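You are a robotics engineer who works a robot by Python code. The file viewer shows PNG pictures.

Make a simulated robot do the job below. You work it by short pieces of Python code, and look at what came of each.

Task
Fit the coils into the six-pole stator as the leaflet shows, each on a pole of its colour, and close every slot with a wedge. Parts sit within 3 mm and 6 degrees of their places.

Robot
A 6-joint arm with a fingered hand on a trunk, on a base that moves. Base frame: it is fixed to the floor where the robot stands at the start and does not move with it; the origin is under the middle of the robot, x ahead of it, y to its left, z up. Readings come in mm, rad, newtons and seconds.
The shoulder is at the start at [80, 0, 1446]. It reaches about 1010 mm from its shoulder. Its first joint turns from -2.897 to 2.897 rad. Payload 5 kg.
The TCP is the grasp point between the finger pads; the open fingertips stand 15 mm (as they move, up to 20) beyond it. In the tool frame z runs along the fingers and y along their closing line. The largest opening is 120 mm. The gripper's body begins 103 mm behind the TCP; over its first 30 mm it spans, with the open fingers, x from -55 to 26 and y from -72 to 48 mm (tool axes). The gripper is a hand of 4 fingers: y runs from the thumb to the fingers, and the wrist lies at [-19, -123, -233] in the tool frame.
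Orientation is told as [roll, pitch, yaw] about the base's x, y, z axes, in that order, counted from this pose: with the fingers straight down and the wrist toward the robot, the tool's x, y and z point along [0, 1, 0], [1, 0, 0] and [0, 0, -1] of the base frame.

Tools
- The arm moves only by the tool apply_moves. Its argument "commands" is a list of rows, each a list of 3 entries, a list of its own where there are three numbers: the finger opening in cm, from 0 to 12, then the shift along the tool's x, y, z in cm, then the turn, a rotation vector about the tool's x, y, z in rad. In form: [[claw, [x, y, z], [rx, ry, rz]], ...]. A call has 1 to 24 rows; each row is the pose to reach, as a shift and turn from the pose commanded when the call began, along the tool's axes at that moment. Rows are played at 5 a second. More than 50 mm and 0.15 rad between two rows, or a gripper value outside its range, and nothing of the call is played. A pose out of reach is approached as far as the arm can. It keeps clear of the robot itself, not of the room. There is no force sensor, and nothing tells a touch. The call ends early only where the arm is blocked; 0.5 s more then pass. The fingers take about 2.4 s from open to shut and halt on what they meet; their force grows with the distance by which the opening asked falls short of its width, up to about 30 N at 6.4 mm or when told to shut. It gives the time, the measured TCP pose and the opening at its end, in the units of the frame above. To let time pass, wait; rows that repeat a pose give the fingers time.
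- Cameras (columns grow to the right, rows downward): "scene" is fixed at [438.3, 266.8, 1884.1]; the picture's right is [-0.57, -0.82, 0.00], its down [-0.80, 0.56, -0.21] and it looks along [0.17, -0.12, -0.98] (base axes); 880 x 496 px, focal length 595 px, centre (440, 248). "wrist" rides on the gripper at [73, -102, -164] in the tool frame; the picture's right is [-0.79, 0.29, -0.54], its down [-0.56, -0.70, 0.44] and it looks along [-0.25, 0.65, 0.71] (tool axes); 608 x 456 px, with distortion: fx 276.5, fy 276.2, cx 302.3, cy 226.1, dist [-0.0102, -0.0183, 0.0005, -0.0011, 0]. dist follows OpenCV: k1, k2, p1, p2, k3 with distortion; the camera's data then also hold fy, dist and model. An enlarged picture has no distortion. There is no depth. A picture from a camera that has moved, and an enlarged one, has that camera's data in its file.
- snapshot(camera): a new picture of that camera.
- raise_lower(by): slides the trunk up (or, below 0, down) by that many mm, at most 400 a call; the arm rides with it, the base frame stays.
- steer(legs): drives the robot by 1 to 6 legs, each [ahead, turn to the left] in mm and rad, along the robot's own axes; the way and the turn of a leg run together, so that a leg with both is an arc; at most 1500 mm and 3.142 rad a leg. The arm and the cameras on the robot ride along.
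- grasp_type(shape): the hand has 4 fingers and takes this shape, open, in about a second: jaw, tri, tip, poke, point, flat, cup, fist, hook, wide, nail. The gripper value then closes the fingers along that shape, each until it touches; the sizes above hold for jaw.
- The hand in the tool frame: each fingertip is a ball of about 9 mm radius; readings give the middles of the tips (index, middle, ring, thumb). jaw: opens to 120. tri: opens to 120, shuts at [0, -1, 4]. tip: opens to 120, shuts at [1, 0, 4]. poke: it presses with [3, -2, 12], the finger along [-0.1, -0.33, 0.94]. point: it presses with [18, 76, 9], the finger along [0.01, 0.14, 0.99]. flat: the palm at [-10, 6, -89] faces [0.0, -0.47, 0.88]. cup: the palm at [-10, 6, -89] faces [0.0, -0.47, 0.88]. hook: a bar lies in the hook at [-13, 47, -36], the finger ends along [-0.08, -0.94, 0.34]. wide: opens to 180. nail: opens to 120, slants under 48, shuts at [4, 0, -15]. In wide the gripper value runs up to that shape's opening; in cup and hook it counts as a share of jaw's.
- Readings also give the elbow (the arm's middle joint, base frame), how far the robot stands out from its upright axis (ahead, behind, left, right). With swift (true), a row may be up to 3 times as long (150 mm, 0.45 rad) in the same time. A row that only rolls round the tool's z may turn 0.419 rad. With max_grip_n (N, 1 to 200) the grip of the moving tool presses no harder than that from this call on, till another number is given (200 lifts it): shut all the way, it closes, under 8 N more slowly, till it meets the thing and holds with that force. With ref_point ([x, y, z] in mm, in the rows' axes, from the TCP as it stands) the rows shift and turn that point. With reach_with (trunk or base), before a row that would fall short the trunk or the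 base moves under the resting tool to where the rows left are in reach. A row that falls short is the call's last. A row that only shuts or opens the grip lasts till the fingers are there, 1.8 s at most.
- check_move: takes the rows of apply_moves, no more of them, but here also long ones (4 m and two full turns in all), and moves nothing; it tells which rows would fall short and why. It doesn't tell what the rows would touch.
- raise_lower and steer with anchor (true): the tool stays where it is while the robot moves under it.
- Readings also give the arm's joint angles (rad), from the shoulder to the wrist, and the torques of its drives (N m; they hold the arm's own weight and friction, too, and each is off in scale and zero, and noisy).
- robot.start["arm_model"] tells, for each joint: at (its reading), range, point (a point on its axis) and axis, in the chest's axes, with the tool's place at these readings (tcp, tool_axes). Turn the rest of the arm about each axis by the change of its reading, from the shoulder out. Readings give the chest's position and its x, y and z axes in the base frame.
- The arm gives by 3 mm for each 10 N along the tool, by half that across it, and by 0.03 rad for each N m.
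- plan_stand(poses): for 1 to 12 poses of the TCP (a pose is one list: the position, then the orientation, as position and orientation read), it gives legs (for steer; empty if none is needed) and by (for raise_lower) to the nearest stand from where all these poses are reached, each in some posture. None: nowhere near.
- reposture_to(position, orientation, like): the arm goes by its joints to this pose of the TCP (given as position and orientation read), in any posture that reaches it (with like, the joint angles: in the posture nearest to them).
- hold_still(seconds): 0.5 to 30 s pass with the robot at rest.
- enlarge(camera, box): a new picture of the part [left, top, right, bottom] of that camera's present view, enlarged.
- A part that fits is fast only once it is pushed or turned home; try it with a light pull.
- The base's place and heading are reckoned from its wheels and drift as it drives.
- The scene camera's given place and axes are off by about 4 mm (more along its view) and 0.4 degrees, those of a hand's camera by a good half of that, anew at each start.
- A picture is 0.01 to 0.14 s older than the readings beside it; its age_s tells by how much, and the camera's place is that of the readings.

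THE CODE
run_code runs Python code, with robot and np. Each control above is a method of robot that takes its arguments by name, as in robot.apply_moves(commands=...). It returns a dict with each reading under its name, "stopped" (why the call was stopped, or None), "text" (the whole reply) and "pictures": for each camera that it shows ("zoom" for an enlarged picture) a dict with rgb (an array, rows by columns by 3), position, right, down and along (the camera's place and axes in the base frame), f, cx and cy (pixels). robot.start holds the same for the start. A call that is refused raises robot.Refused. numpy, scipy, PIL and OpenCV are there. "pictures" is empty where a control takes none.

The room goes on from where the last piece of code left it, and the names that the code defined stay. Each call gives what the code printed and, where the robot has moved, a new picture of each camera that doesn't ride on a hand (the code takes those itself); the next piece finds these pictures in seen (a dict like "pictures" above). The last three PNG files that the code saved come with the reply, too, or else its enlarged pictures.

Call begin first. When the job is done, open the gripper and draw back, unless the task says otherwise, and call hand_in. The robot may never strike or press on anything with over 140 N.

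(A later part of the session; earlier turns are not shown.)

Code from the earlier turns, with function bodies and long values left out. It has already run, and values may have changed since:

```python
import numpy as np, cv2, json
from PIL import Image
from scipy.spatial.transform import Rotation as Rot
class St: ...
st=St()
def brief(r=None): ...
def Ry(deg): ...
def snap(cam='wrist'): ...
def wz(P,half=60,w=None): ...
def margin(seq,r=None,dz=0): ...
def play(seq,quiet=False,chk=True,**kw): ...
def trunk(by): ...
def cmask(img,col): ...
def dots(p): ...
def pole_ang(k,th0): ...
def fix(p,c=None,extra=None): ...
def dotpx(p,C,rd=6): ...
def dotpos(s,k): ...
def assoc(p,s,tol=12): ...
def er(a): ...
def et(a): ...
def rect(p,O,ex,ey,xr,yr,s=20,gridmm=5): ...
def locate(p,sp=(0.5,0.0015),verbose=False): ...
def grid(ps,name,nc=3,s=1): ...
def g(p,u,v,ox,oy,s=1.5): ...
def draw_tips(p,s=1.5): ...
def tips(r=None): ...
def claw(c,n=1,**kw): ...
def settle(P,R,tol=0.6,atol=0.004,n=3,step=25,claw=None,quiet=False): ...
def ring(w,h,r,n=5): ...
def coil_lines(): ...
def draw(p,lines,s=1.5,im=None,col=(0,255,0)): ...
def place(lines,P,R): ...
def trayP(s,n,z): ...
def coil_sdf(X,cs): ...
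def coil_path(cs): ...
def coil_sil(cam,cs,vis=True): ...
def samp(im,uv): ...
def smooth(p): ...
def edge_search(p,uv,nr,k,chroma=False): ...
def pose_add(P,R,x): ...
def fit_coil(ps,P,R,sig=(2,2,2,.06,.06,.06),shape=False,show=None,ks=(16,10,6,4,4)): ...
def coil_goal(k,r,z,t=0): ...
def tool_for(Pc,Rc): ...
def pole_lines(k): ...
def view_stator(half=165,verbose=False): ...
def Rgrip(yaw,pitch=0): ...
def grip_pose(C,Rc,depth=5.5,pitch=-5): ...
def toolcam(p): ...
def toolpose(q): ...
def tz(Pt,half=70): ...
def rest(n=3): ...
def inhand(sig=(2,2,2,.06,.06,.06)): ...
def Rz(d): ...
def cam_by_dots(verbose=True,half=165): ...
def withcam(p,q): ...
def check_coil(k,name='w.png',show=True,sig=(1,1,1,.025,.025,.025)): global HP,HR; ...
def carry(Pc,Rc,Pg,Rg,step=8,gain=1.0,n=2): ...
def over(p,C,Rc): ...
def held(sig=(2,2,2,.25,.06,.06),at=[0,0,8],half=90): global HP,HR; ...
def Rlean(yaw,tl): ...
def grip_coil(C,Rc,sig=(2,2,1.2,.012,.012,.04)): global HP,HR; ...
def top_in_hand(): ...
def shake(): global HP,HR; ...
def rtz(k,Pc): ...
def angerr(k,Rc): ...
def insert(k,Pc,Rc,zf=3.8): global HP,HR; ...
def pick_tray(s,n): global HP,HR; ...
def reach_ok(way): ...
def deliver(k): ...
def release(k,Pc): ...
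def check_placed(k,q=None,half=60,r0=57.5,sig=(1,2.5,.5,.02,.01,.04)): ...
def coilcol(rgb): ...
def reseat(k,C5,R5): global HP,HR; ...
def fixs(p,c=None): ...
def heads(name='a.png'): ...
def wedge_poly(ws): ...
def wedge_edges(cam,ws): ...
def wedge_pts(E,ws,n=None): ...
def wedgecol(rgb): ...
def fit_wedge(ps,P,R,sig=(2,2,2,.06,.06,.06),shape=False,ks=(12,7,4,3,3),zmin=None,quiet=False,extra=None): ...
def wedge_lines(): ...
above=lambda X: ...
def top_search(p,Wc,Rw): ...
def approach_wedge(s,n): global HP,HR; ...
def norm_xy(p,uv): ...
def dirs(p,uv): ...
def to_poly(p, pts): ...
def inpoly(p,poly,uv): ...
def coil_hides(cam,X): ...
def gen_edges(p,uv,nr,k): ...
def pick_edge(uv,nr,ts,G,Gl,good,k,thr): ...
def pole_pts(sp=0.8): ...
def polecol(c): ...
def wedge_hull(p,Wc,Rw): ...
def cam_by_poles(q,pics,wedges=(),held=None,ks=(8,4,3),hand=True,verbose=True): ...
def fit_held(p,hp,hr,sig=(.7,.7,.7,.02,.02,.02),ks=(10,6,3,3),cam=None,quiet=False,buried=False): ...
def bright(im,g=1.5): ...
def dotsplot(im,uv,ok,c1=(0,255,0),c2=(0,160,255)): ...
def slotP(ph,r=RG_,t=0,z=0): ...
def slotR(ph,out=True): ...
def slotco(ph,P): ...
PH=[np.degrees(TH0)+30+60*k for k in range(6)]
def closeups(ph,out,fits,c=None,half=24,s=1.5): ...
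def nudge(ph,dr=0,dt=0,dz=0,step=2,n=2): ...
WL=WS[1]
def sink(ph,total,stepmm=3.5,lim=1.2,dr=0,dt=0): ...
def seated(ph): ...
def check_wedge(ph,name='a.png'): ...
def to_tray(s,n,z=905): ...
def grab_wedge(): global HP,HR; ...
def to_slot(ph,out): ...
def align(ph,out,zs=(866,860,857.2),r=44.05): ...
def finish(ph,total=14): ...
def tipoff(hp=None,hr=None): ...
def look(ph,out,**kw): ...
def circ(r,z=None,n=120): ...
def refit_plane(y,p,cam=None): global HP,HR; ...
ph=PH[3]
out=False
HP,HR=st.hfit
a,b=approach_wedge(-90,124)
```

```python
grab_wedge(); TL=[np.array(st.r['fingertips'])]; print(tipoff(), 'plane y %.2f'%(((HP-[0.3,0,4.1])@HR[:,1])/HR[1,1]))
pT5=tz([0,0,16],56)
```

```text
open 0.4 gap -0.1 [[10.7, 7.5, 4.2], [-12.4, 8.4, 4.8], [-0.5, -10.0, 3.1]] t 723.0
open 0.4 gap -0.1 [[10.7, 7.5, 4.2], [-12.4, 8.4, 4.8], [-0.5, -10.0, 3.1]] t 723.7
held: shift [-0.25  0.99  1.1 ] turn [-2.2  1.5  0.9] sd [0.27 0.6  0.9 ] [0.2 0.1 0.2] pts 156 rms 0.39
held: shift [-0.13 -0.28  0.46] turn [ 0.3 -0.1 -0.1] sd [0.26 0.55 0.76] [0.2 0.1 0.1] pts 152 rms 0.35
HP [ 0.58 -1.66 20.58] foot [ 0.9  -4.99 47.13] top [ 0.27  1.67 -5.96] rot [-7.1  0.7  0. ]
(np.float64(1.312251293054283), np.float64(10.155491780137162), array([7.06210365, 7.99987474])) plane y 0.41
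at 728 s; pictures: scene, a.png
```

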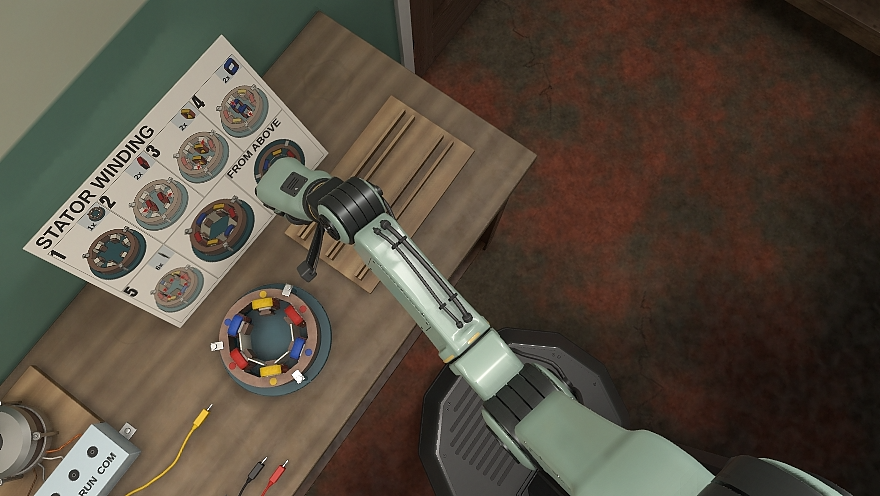

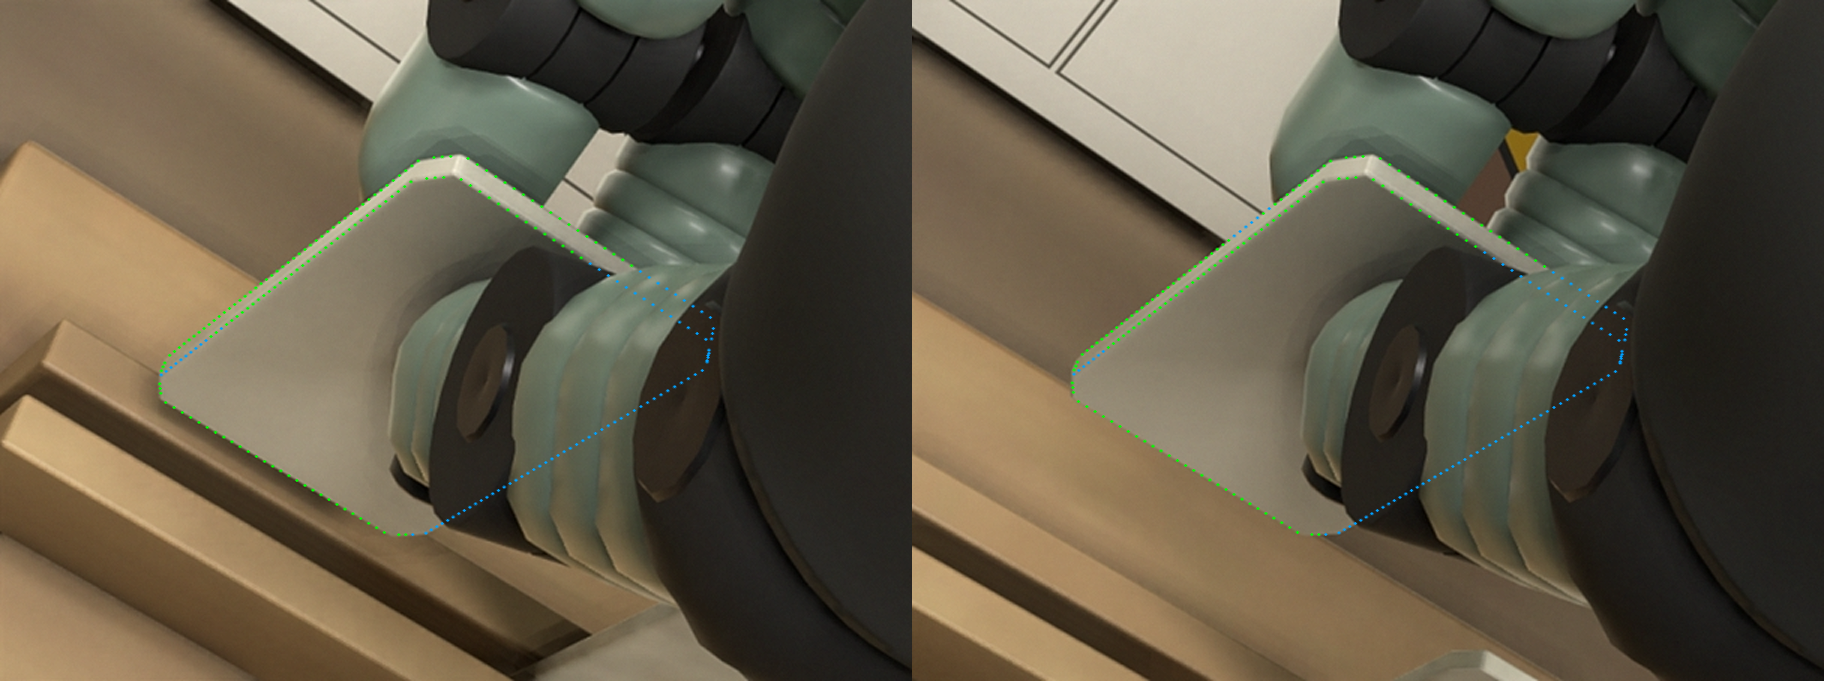

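```python
refit_plane(0.25,pT5)
ph=PH[4]; out=True
to_slot(ph,out)
Wc,Rw=look(ph,out,save=False); HP,HR=st.hfit; refit_plane(0.25,st.pc,st.c)
Wc,Rw=align(ph,out,zs=(868,861,857.2))
```

```text
held: shift [ 0.03  0.01 -0.02] turn [ 0. -0. -0.] sd [0.03 0.05 0.07] [0.  0.1 0.1] pts 153 rms 0.34
  HP [ 0.65 -1.78 20.37] foot [ 0.95 -5.08 46.92] rot [-7.1  0.6  0. ]
vis-cmd [ 1.11  0.45 -1.37] | foot [ 43.59   1.13 876.63] rot [-0.69 -0.05  0.34] pts [70, 125] tq [-0.58, 16.92, -0.12, 8.4, -1.4, -0.15, 0.28]
   in hand: foot moved [0.67 0.7  0.12] top [-0.32 -0.73  0.09] turn [ 1.5 -1.  -1.8] -> foot [ 44.3    0.46 876.74]
held: shift [-0.04  0.23  0.24] turn [ 0.8  0.1 -0.2] sd [0.05 0.05 0.08] [0.  0.1 0.2] pts 108 rms 0.41
  HP [ 0.23 -1.14 20.76] foot [ 0.09 -3.37 47.43] rot [-4.8 -0.4 -1.9]
vis-cmd [ 1.1   0.46 -1.37] | foot [ 45.35   0.27 876.32] rot [ 1.66 -0.95 -1.64] pts [70, 123] tq [-0.58, 16.92, -0.12, 8.4, -1.4, -0.15, 0.28]
   in hand: foot moved [-0.69 -0.13  0.24] top [-0.05 -0.2   0.23] turn [0.1 0.7 0.3] -> foot [ 45.23   0.96 876.54]
vis-cmd [ 0.32  0.31 -1.19] | foot [ 44.09  -0.87 868.17] rot [ 0.35 -0.13 -0.36] pts [74, 136] tq [-0.59, 17.02, -0.27, 8.42, -1.38, -0.1, 0.3]
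   in hand: foot moved [-0.72 -0.11  0.22] top [-0.04 -0.19  0.22] turn [0.1 0.7 0.4] -> foot [ 43.98  -0.15 868.39]
vis-cmd [ 0.69 -0.01 -1.85] | foot [ 44.79   0.33 860.35] rot [0.31 0.26 0.16] pts [62, 109] tq [-0.56, 16.48, -0.16, 8.65, -1.36, -0.11, 0.28]
   in hand: foot moved [ 0.45 -0.07  0.18] top [-0.14 -0.14  0.18] turn [ 0.1 -0.6 -0.3] -> foot [ 44.71  -0.12 860.53]
vis-cmd [ 0.93 -0.09 -1.54] | foot [ 44.09   0.32 857.51] rot [-0.21  0.18  0.17] pts [48, 105] tq [-0.57, 16.69, -0.35, 8.56, -1.37, -0.12, 0.27]
   in hand: foot moved [ 0.57 -0.84  0.13] top [-0.27  0.15  0.12] turn [-1.1 -0.9  0.1] -> foot [ 43.25  -0.25 857.65]
at 740 s; pictures: scene, a.png
```

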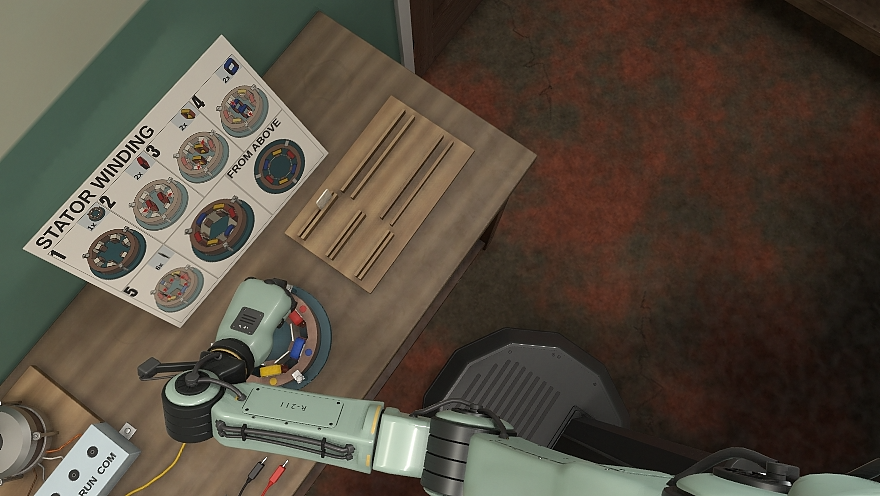

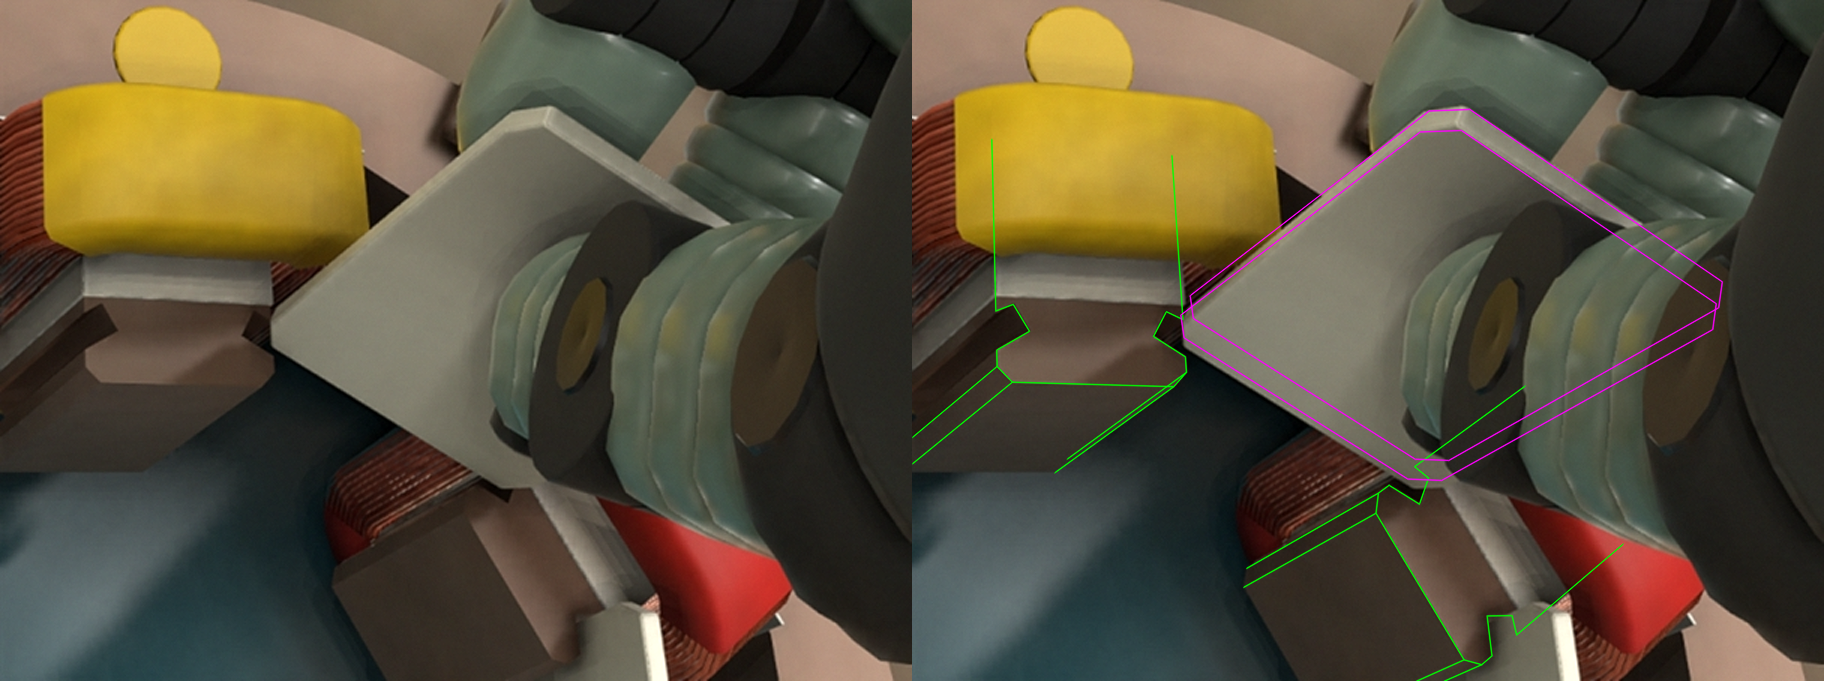

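```python
HP,HR=st.hfit; im=refit_plane(0.1,st.pc,st.c)
Pm,Rm=toolpose(st.c); Wc=Pm+Rm@HP; Rw=Rm@HR; print(slotco(ph,Wc-WL*Rw[:,2]),np.degrees(Rot.from_matrix(slotR(ph,out).T@Rw).as_rotvec()).round(2))
Image.fromarray(im).save('a.png')
grid(closeups(ph,out,[(HP,HR)],half=26),'b.png',2,1)
```

```text
held: shift [ 0.01  0.01 -0.01] turn [ 0. -0.  0.] sd [0.03 0.05 0.07] [0.  0.1 0.2] pts 122 rms 0.40
  HP [ 0.14 -1.57 20.45] foot [-0.41 -4.29 47.06] rot [-5.8 -1.3 -1.7]
[ 43.1602327   -0.21168648 857.80096741] [-1.24 -0.73  0.36]
at 740 s; pictures: a.png, b.png
```

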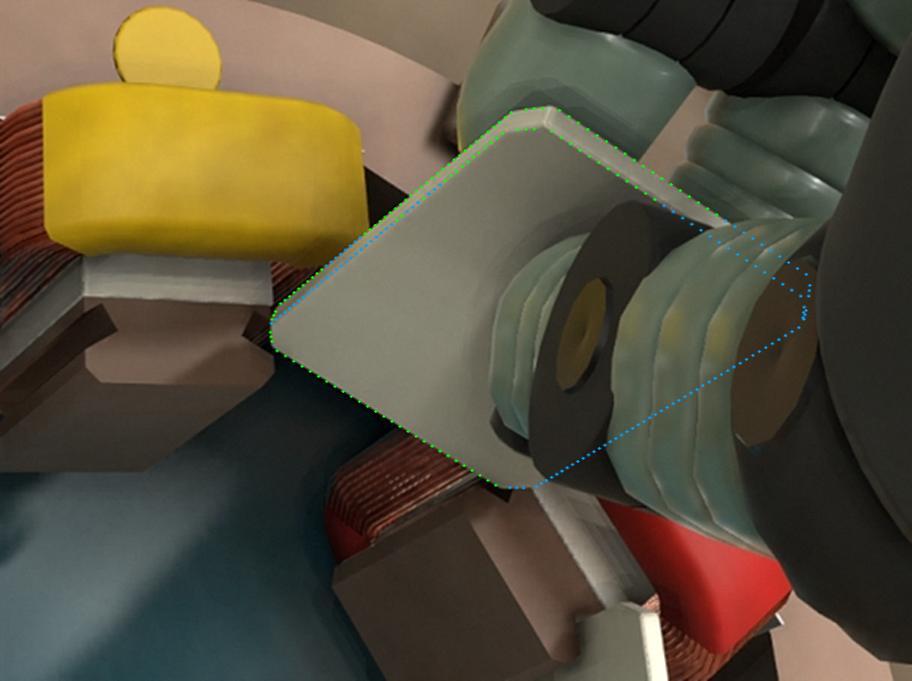

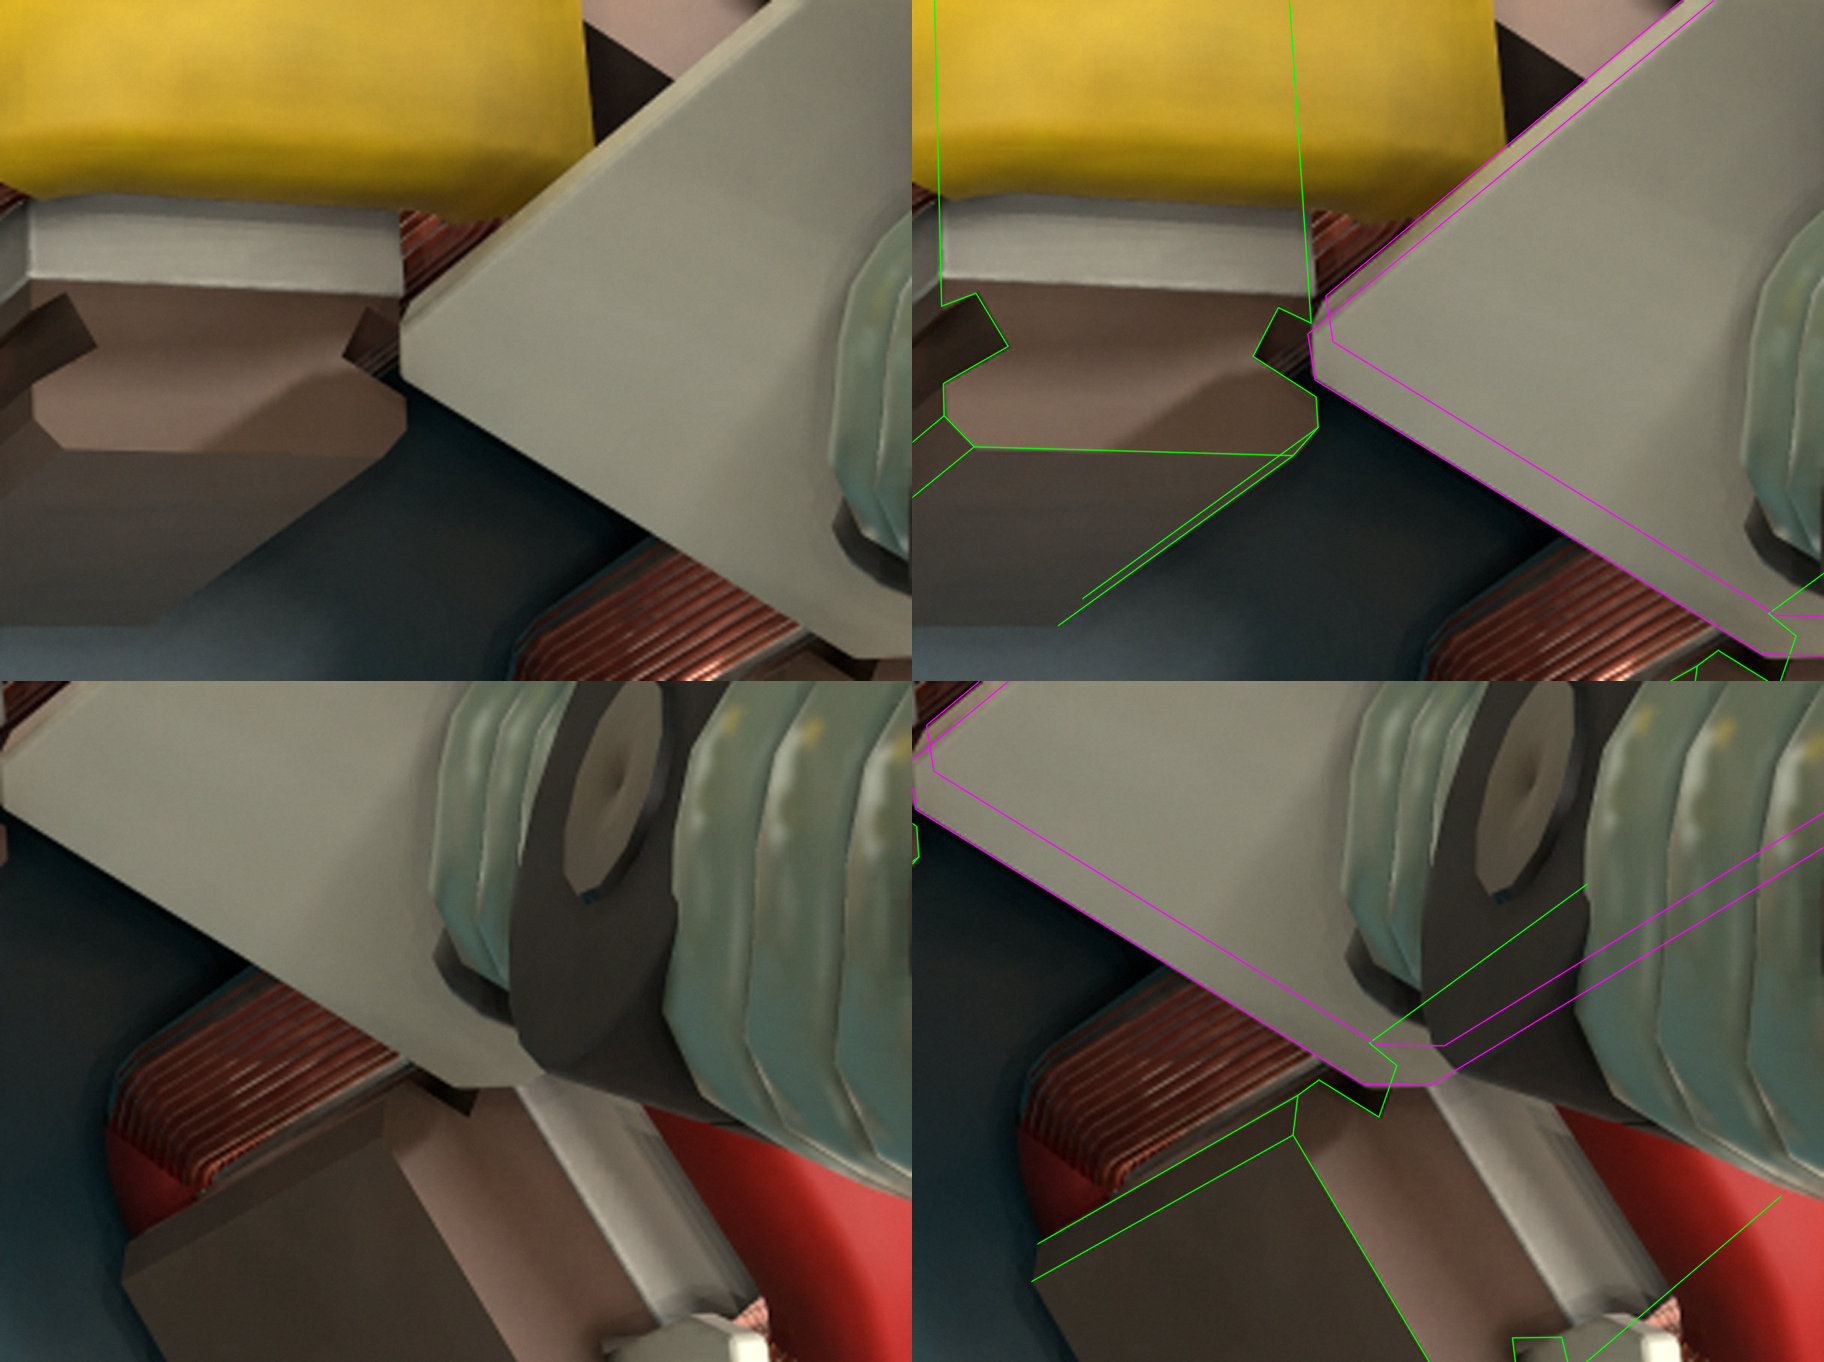

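```python
carry(Wc,Rw,slotP(ph,r=44.05,z=856.8+WL),slotR(ph,out),step=3,n=2)
Wc,Rw=look(ph,out)
def footnow():
    Pm,Rm=toolpose(st.c); hp,hr=st.hfit; return slotco(ph,Pm+Rm@(hp-WL*hr[:,2]))
f=footnow()
if 43.75<f[0]<44.35 and abs(f[1])<1:
    nudge(ph,0,0,-(f[2]-853.2),step=1.1); Wc,Rw=look(ph,out)
```

```text
vis-cmd [ 1.62  1.1  -1.62] | foot [ 43.36   1.03 856.69] rot [-0.08 -0.25 -0.01] pts [51, 107] tq [-0.43, 16.57, -0.35, 8.48, -1.39, -0.13, 0.28]
   in hand: foot moved [-0.06 -0.09  0.16] top [-0.05 -0.12  0.16] turn [0. 0. 0.] -> foot [ 43.27   1.08 856.85]
at 741 s; pictures: scene, a.png
```

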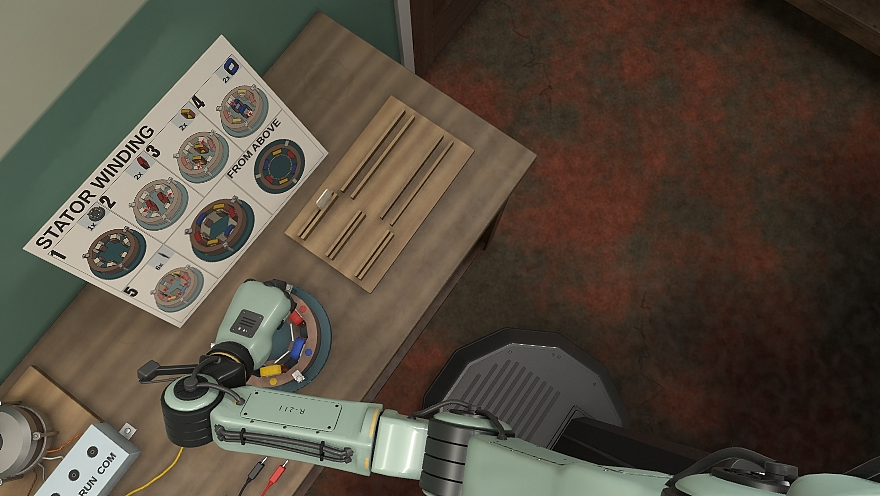

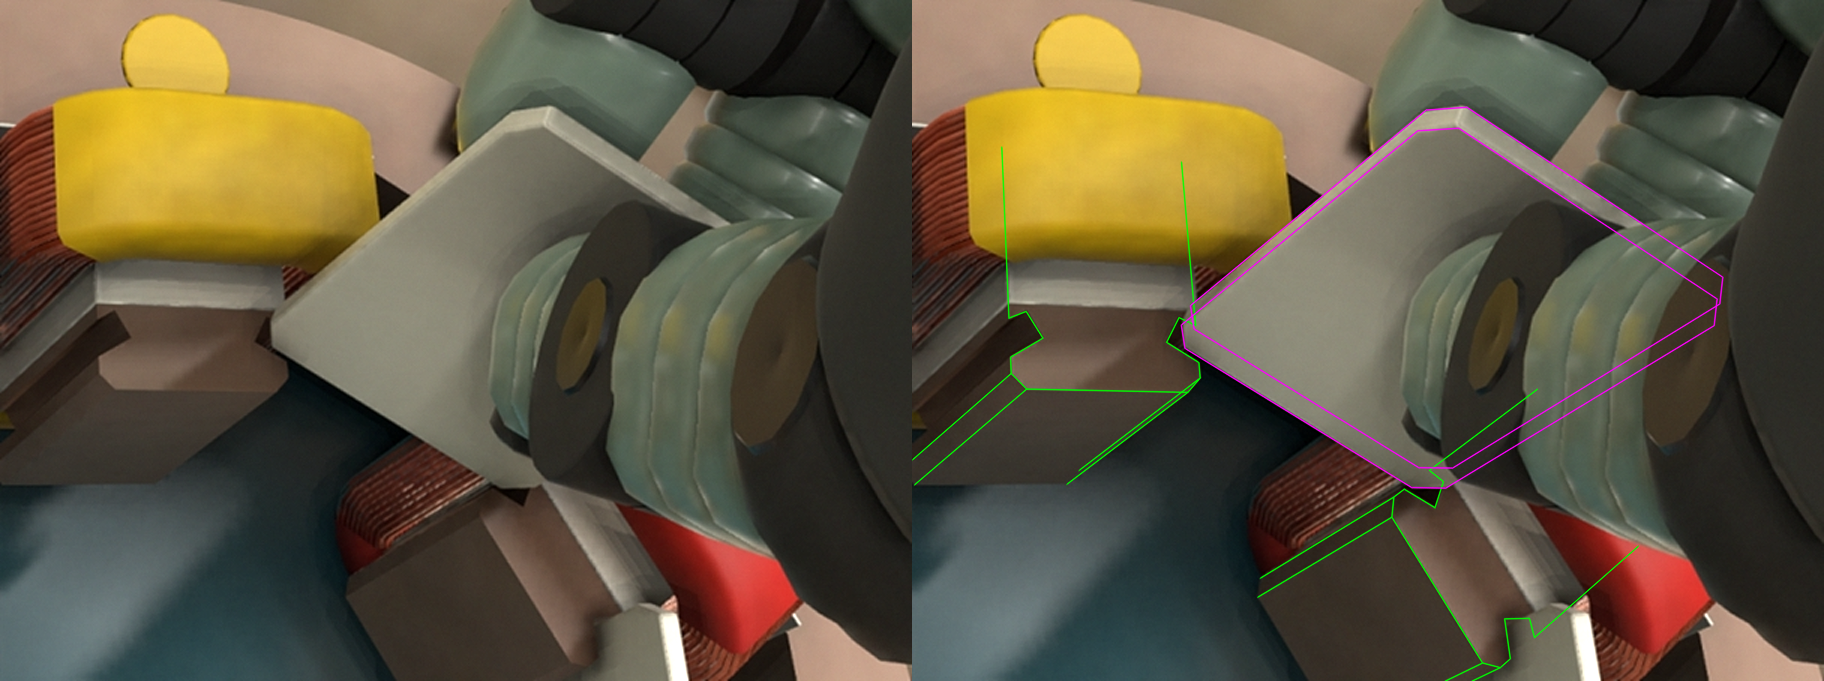

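```python
def settle_in(ph,out,r=44.05):
    f=footnow()
    for it in range(5):
        if abs(f[0]-r)<.3 and abs(f[1])<.8: break
        nudge(ph,(r-f[0])*.8,-f[1]*.7,856.5-f[2]); look(ph,out); f=footnow()
    else: print('not lined up'); return False
    nudge(ph,0,0,-(f[2]-853.2),step=1.1); look(ph,out); return True
settle_in(ph,out)
```

```text
vis-cmd [ 1.09  0.94 -1.42] | foot [ 43.88  -0.3  856.55] rot [-0.01 -0.3  -0.03] pts [47, 106] tq [-0.37, 16.88, -0.23, 8.21, -1.4, -0.15, 0.27]
   in hand: foot moved [-0.24 -0.06  0.15] top [ 0.03 -0.17  0.15] turn [0.1 0.3 0.3] -> foot [ 43.81  -0.06 856.7 ]
vis-cmd [ 0.99  0.96 -1.39] | foot [ 43.79  -0.42 853.07] rot [-0.03 -0.35 -0.02] pts [48, 105] tq [-0.55, 16.4, -0.32, 8.39, -1.31, -0.08, 0.29]
   in hand: foot moved [-0.51  0.61  0.39] top [ 0.37 -0.18  0.37] turn [0.8 0.9 0.2] -> foot [ 44.4    0.09 853.46]
at 743 s; pictures: scene, a.png
```

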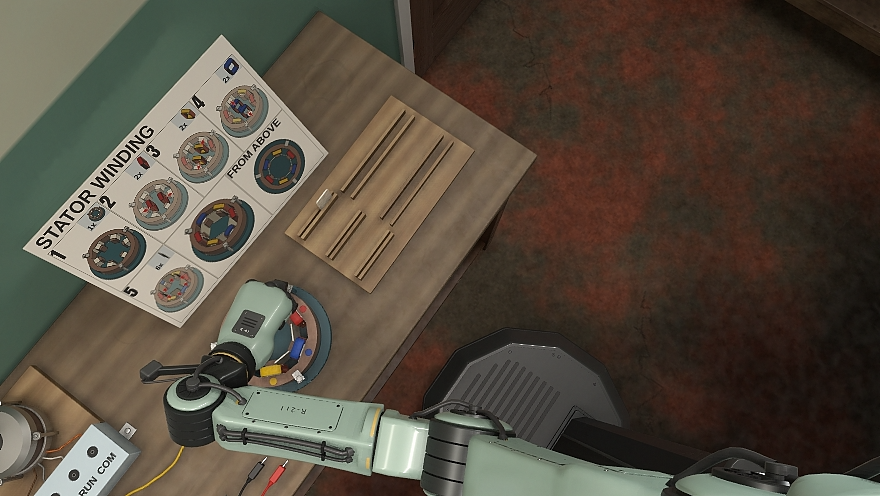

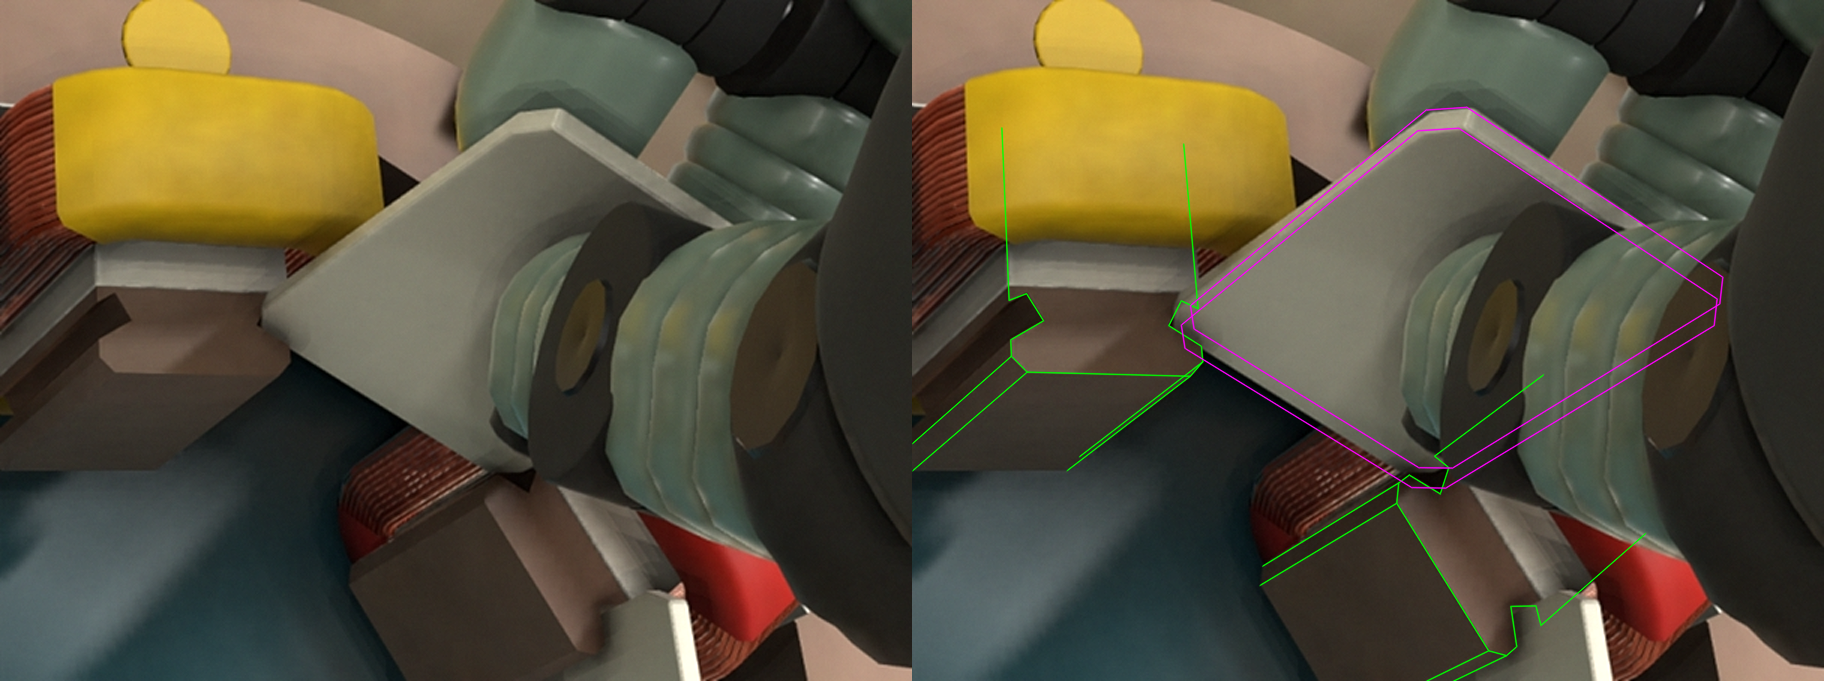

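```python
hp,hr,im=fit_held(st.pc,*st.hfit,sig=(3,3,3,.1,.1,.1),ks=(14,8,4,3,3),cam=st.c,plane=(np.array([0.3,0.1,4.1]),.05))
Pm,Rm=toolpose(st.c); Wc=Pm+Rm@hp; Rw=Rm@hr; print(hp,slotco(ph,Wc-WL*Rw[:,2]),np.degrees(Rot.from_matrix(slotR(ph,out).T@Rw).as_rotvec()).round(2))
Image.fromarray(im).save('a.png'); tips()
grid(closeups(ph,out,[(hp,hr)],half=26),'b.png',2,1)
```

```text
held: shift [-0.2   0.02 -0.03] turn [-0.   0.5  0.4] sd [0.05 0.05 0.08] [0.1 0.1 0.2] pts 109 rms 0.54
[ 0.41637553 -1.29196882 20.12274295] [ 44.41535511   0.54878191 853.4382692 ] [0.82 1.13 0.62]
open 1.2 gap 0.7 [[11.5, 7.9, 3.7], [-10.7, 8.5, 4.2], [-0.5, -10.5, 3.1]] t 743.3
at 743 s; pictures: a.png, b.png
```

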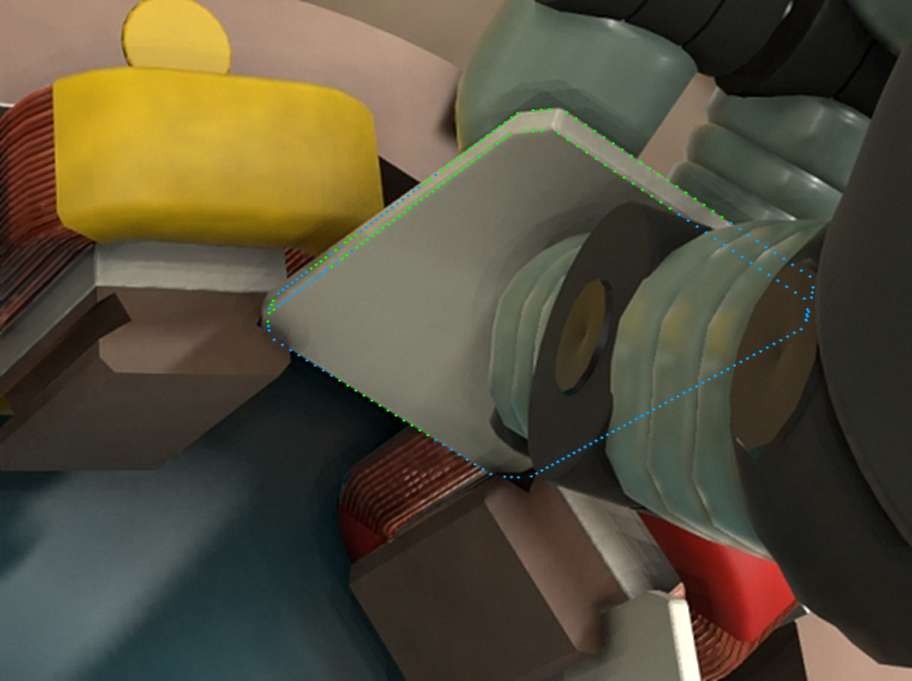

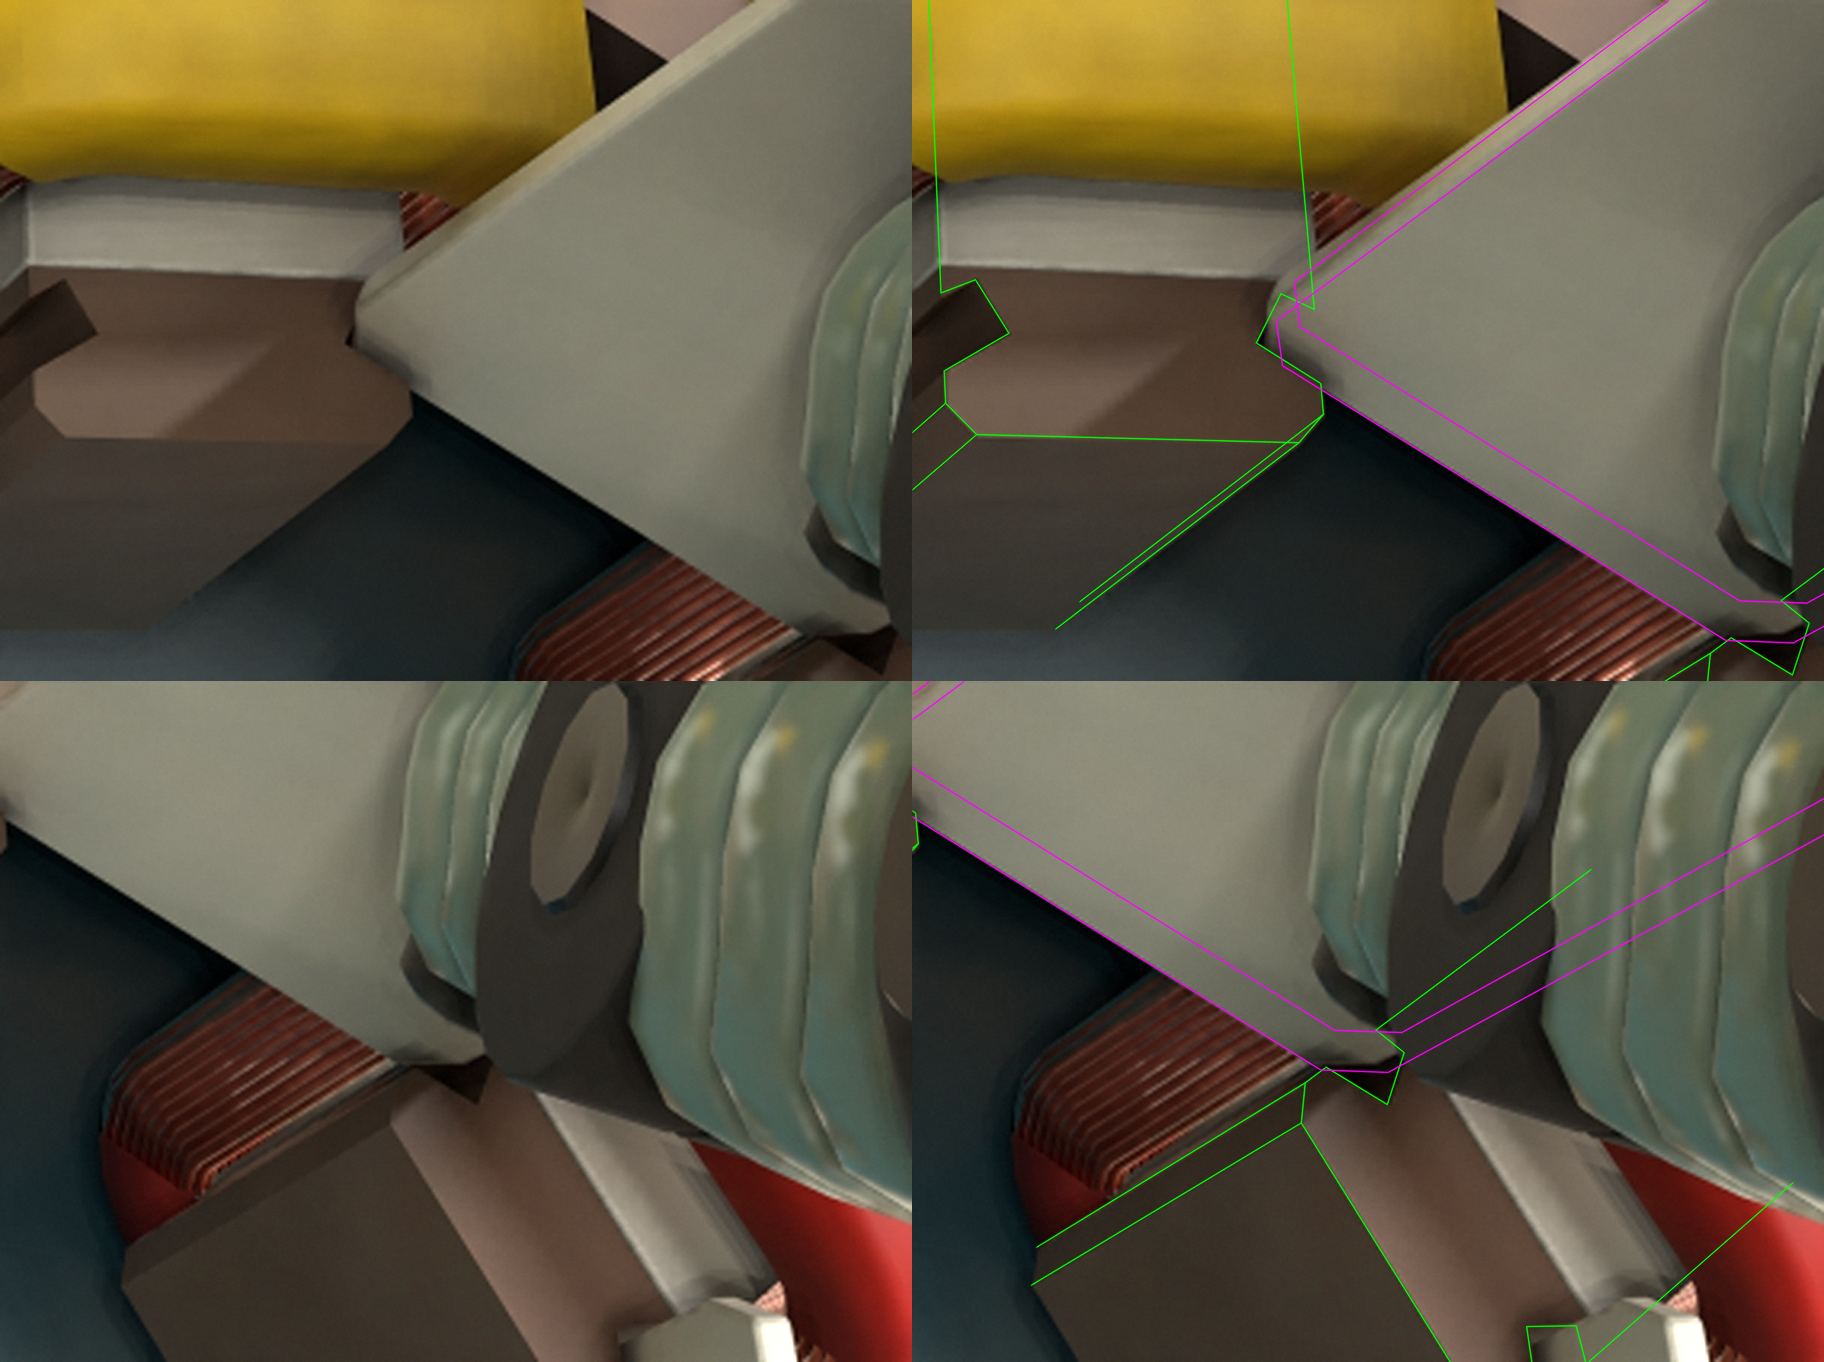

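```python
HP,HR=hp,hr
nudge(ph,-.7,-.8,0); look(ph,out)
nudge(ph,0,0,-1.8,step=1); look(ph,out)
```

```text
vis-cmd [ 0.73  0.79 -1.48] | foot [ 43.67  -0.46 853.35] rot [0.78 1.26 0.63] pts [50, 105] tq [-0.46, 14.92, -0.2, 7.58, -1.02, -0.31, 0.21]
   in hand: foot moved [-0.73  0.67  0.22] top [ 0.07 -0.26  0.2 ] turn [ 1.   0.9 -0.1] -> foot [ 44.33   0.28 853.59]
vis-cmd [ 1.12  0.7  -0.65] | foot [ 43.97  -0.25 852.38] rot [0.78 1.18 0.63] pts [50, 104] tq [-0.39, 14.72, -0.27, 6.99, -0.81, -0.17, 0.23]
   in hand: foot moved [-0.42  0.75  0.49] top [0.49 0.05 0.48] turn [ 0.8  1.  -0.1] -> foot [ 44.71   0.17 852.89]
at 746 s; pictures: scene, a.png
```

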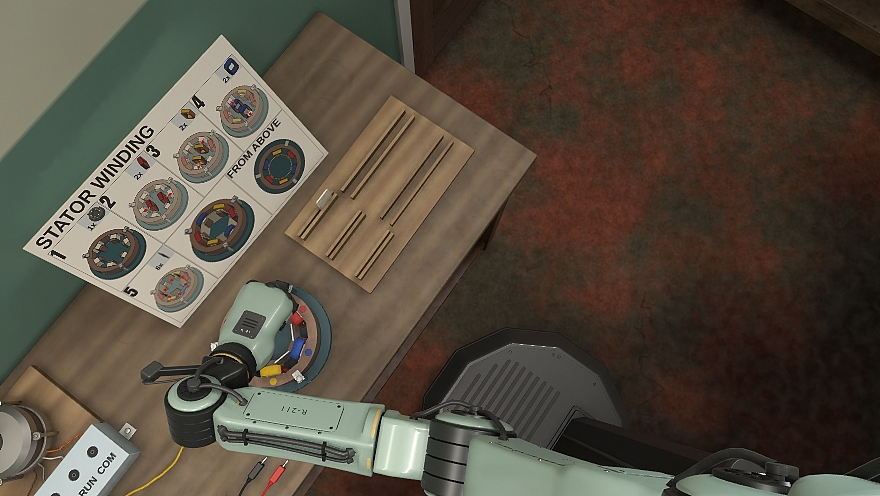

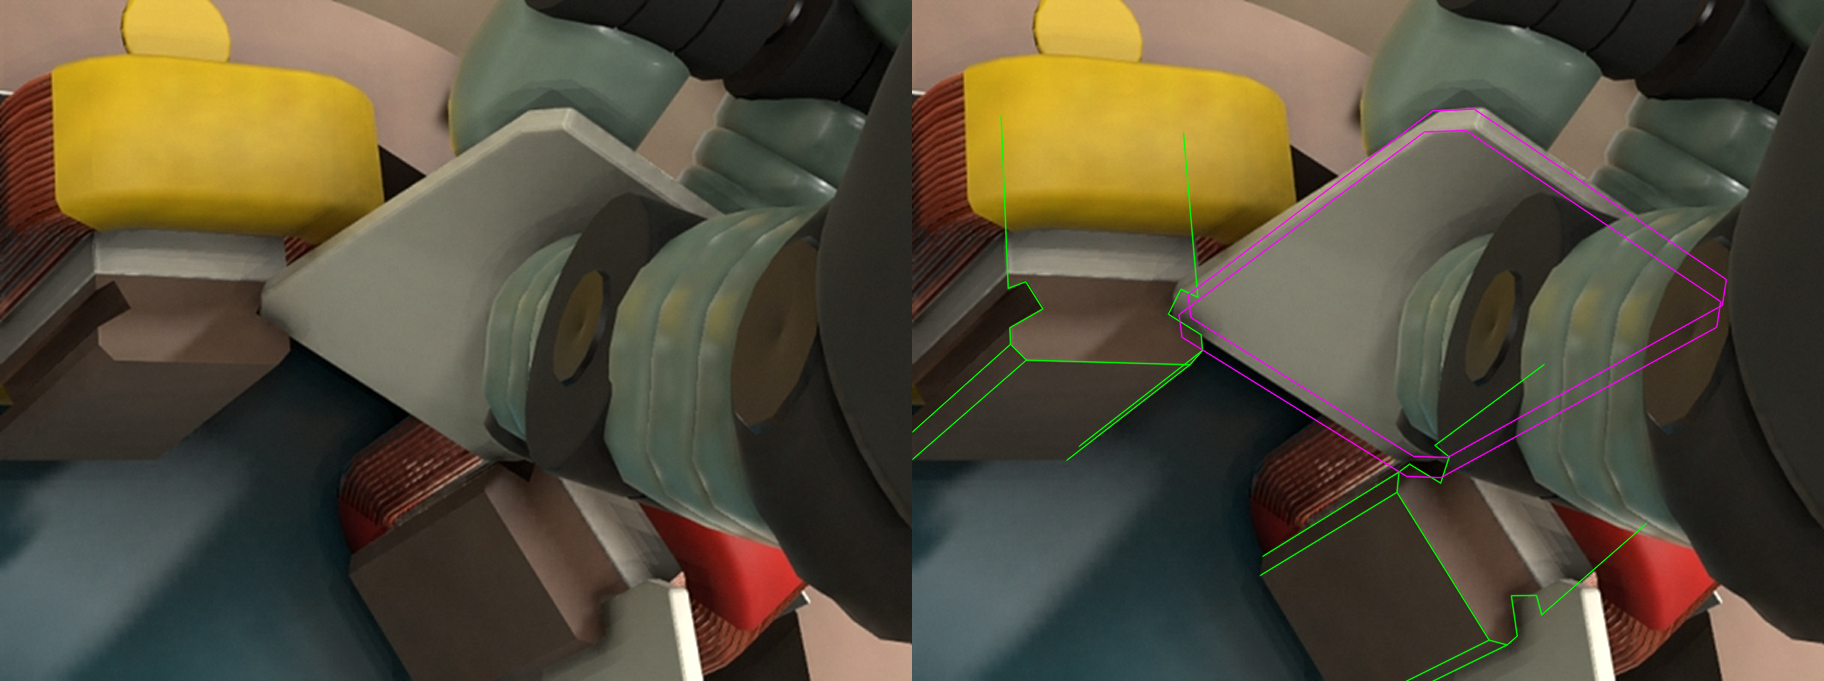

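```python
nudge(ph,0,0,3.2,step=1.2,n=2)
look(ph,out)
hp,hr,im=fit_held(st.pc,*st.hfit,sig=(3,3,3,.1,.1,.1),ks=(14,8,4,3,3),cam=st.c,plane=(np.array([0.3,0.3,4.1]),.05))
Pm,Rm=toolpose(st.c); Wc=Pm+Rm@hp; Rw=Rm@hr; print(hp,slotco(ph,Wc-WL*Rw[:,2]),np.degrees(Rot.from_matrix(slotR(ph,out).T@Rw).as_rotvec()).round(2))
Image.fromarray(im).save('a.png'); tips()
grid(closeups(ph,out,[(hp,hr)],half=26),'b.png',2,1)
```

```text
vis-cmd [ 0.86  0.88 -2.36] | foot [ 43.7   -0.39 853.87] rot [0.81 1.14 0.62] pts [44, 107] tq [-0.64, 17.23, -0.25, 8.31, -1.42, -0.14, 0.29]
   in hand: foot moved [-0.26  0.82  0.27] top [ 0.23 -0.29  0.25] turn [ 1.2  0.5 -1.2] -> foot [ 44.51  -0.12 854.15]
held: shift [-0.54  0.24 -0.35] turn [-0.1  1.6  1.1] sd [0.05 0.05 0.09] [0.1 0.1 0.2] pts 115 rms 0.47
[ 0.96082481 -0.76803131 20.25112996] [ 44.74398462   1.19360362 853.85322738] [1.94 3.32 0.56]
open 0.0 gap 0.0 [[12.4, 9.0, 5.2], [-11.4, 7.7, 3.4], [-1.5, -9.7, 4.6]] t 747.3
at 747 s; pictures: scene, a.png, b.png
```

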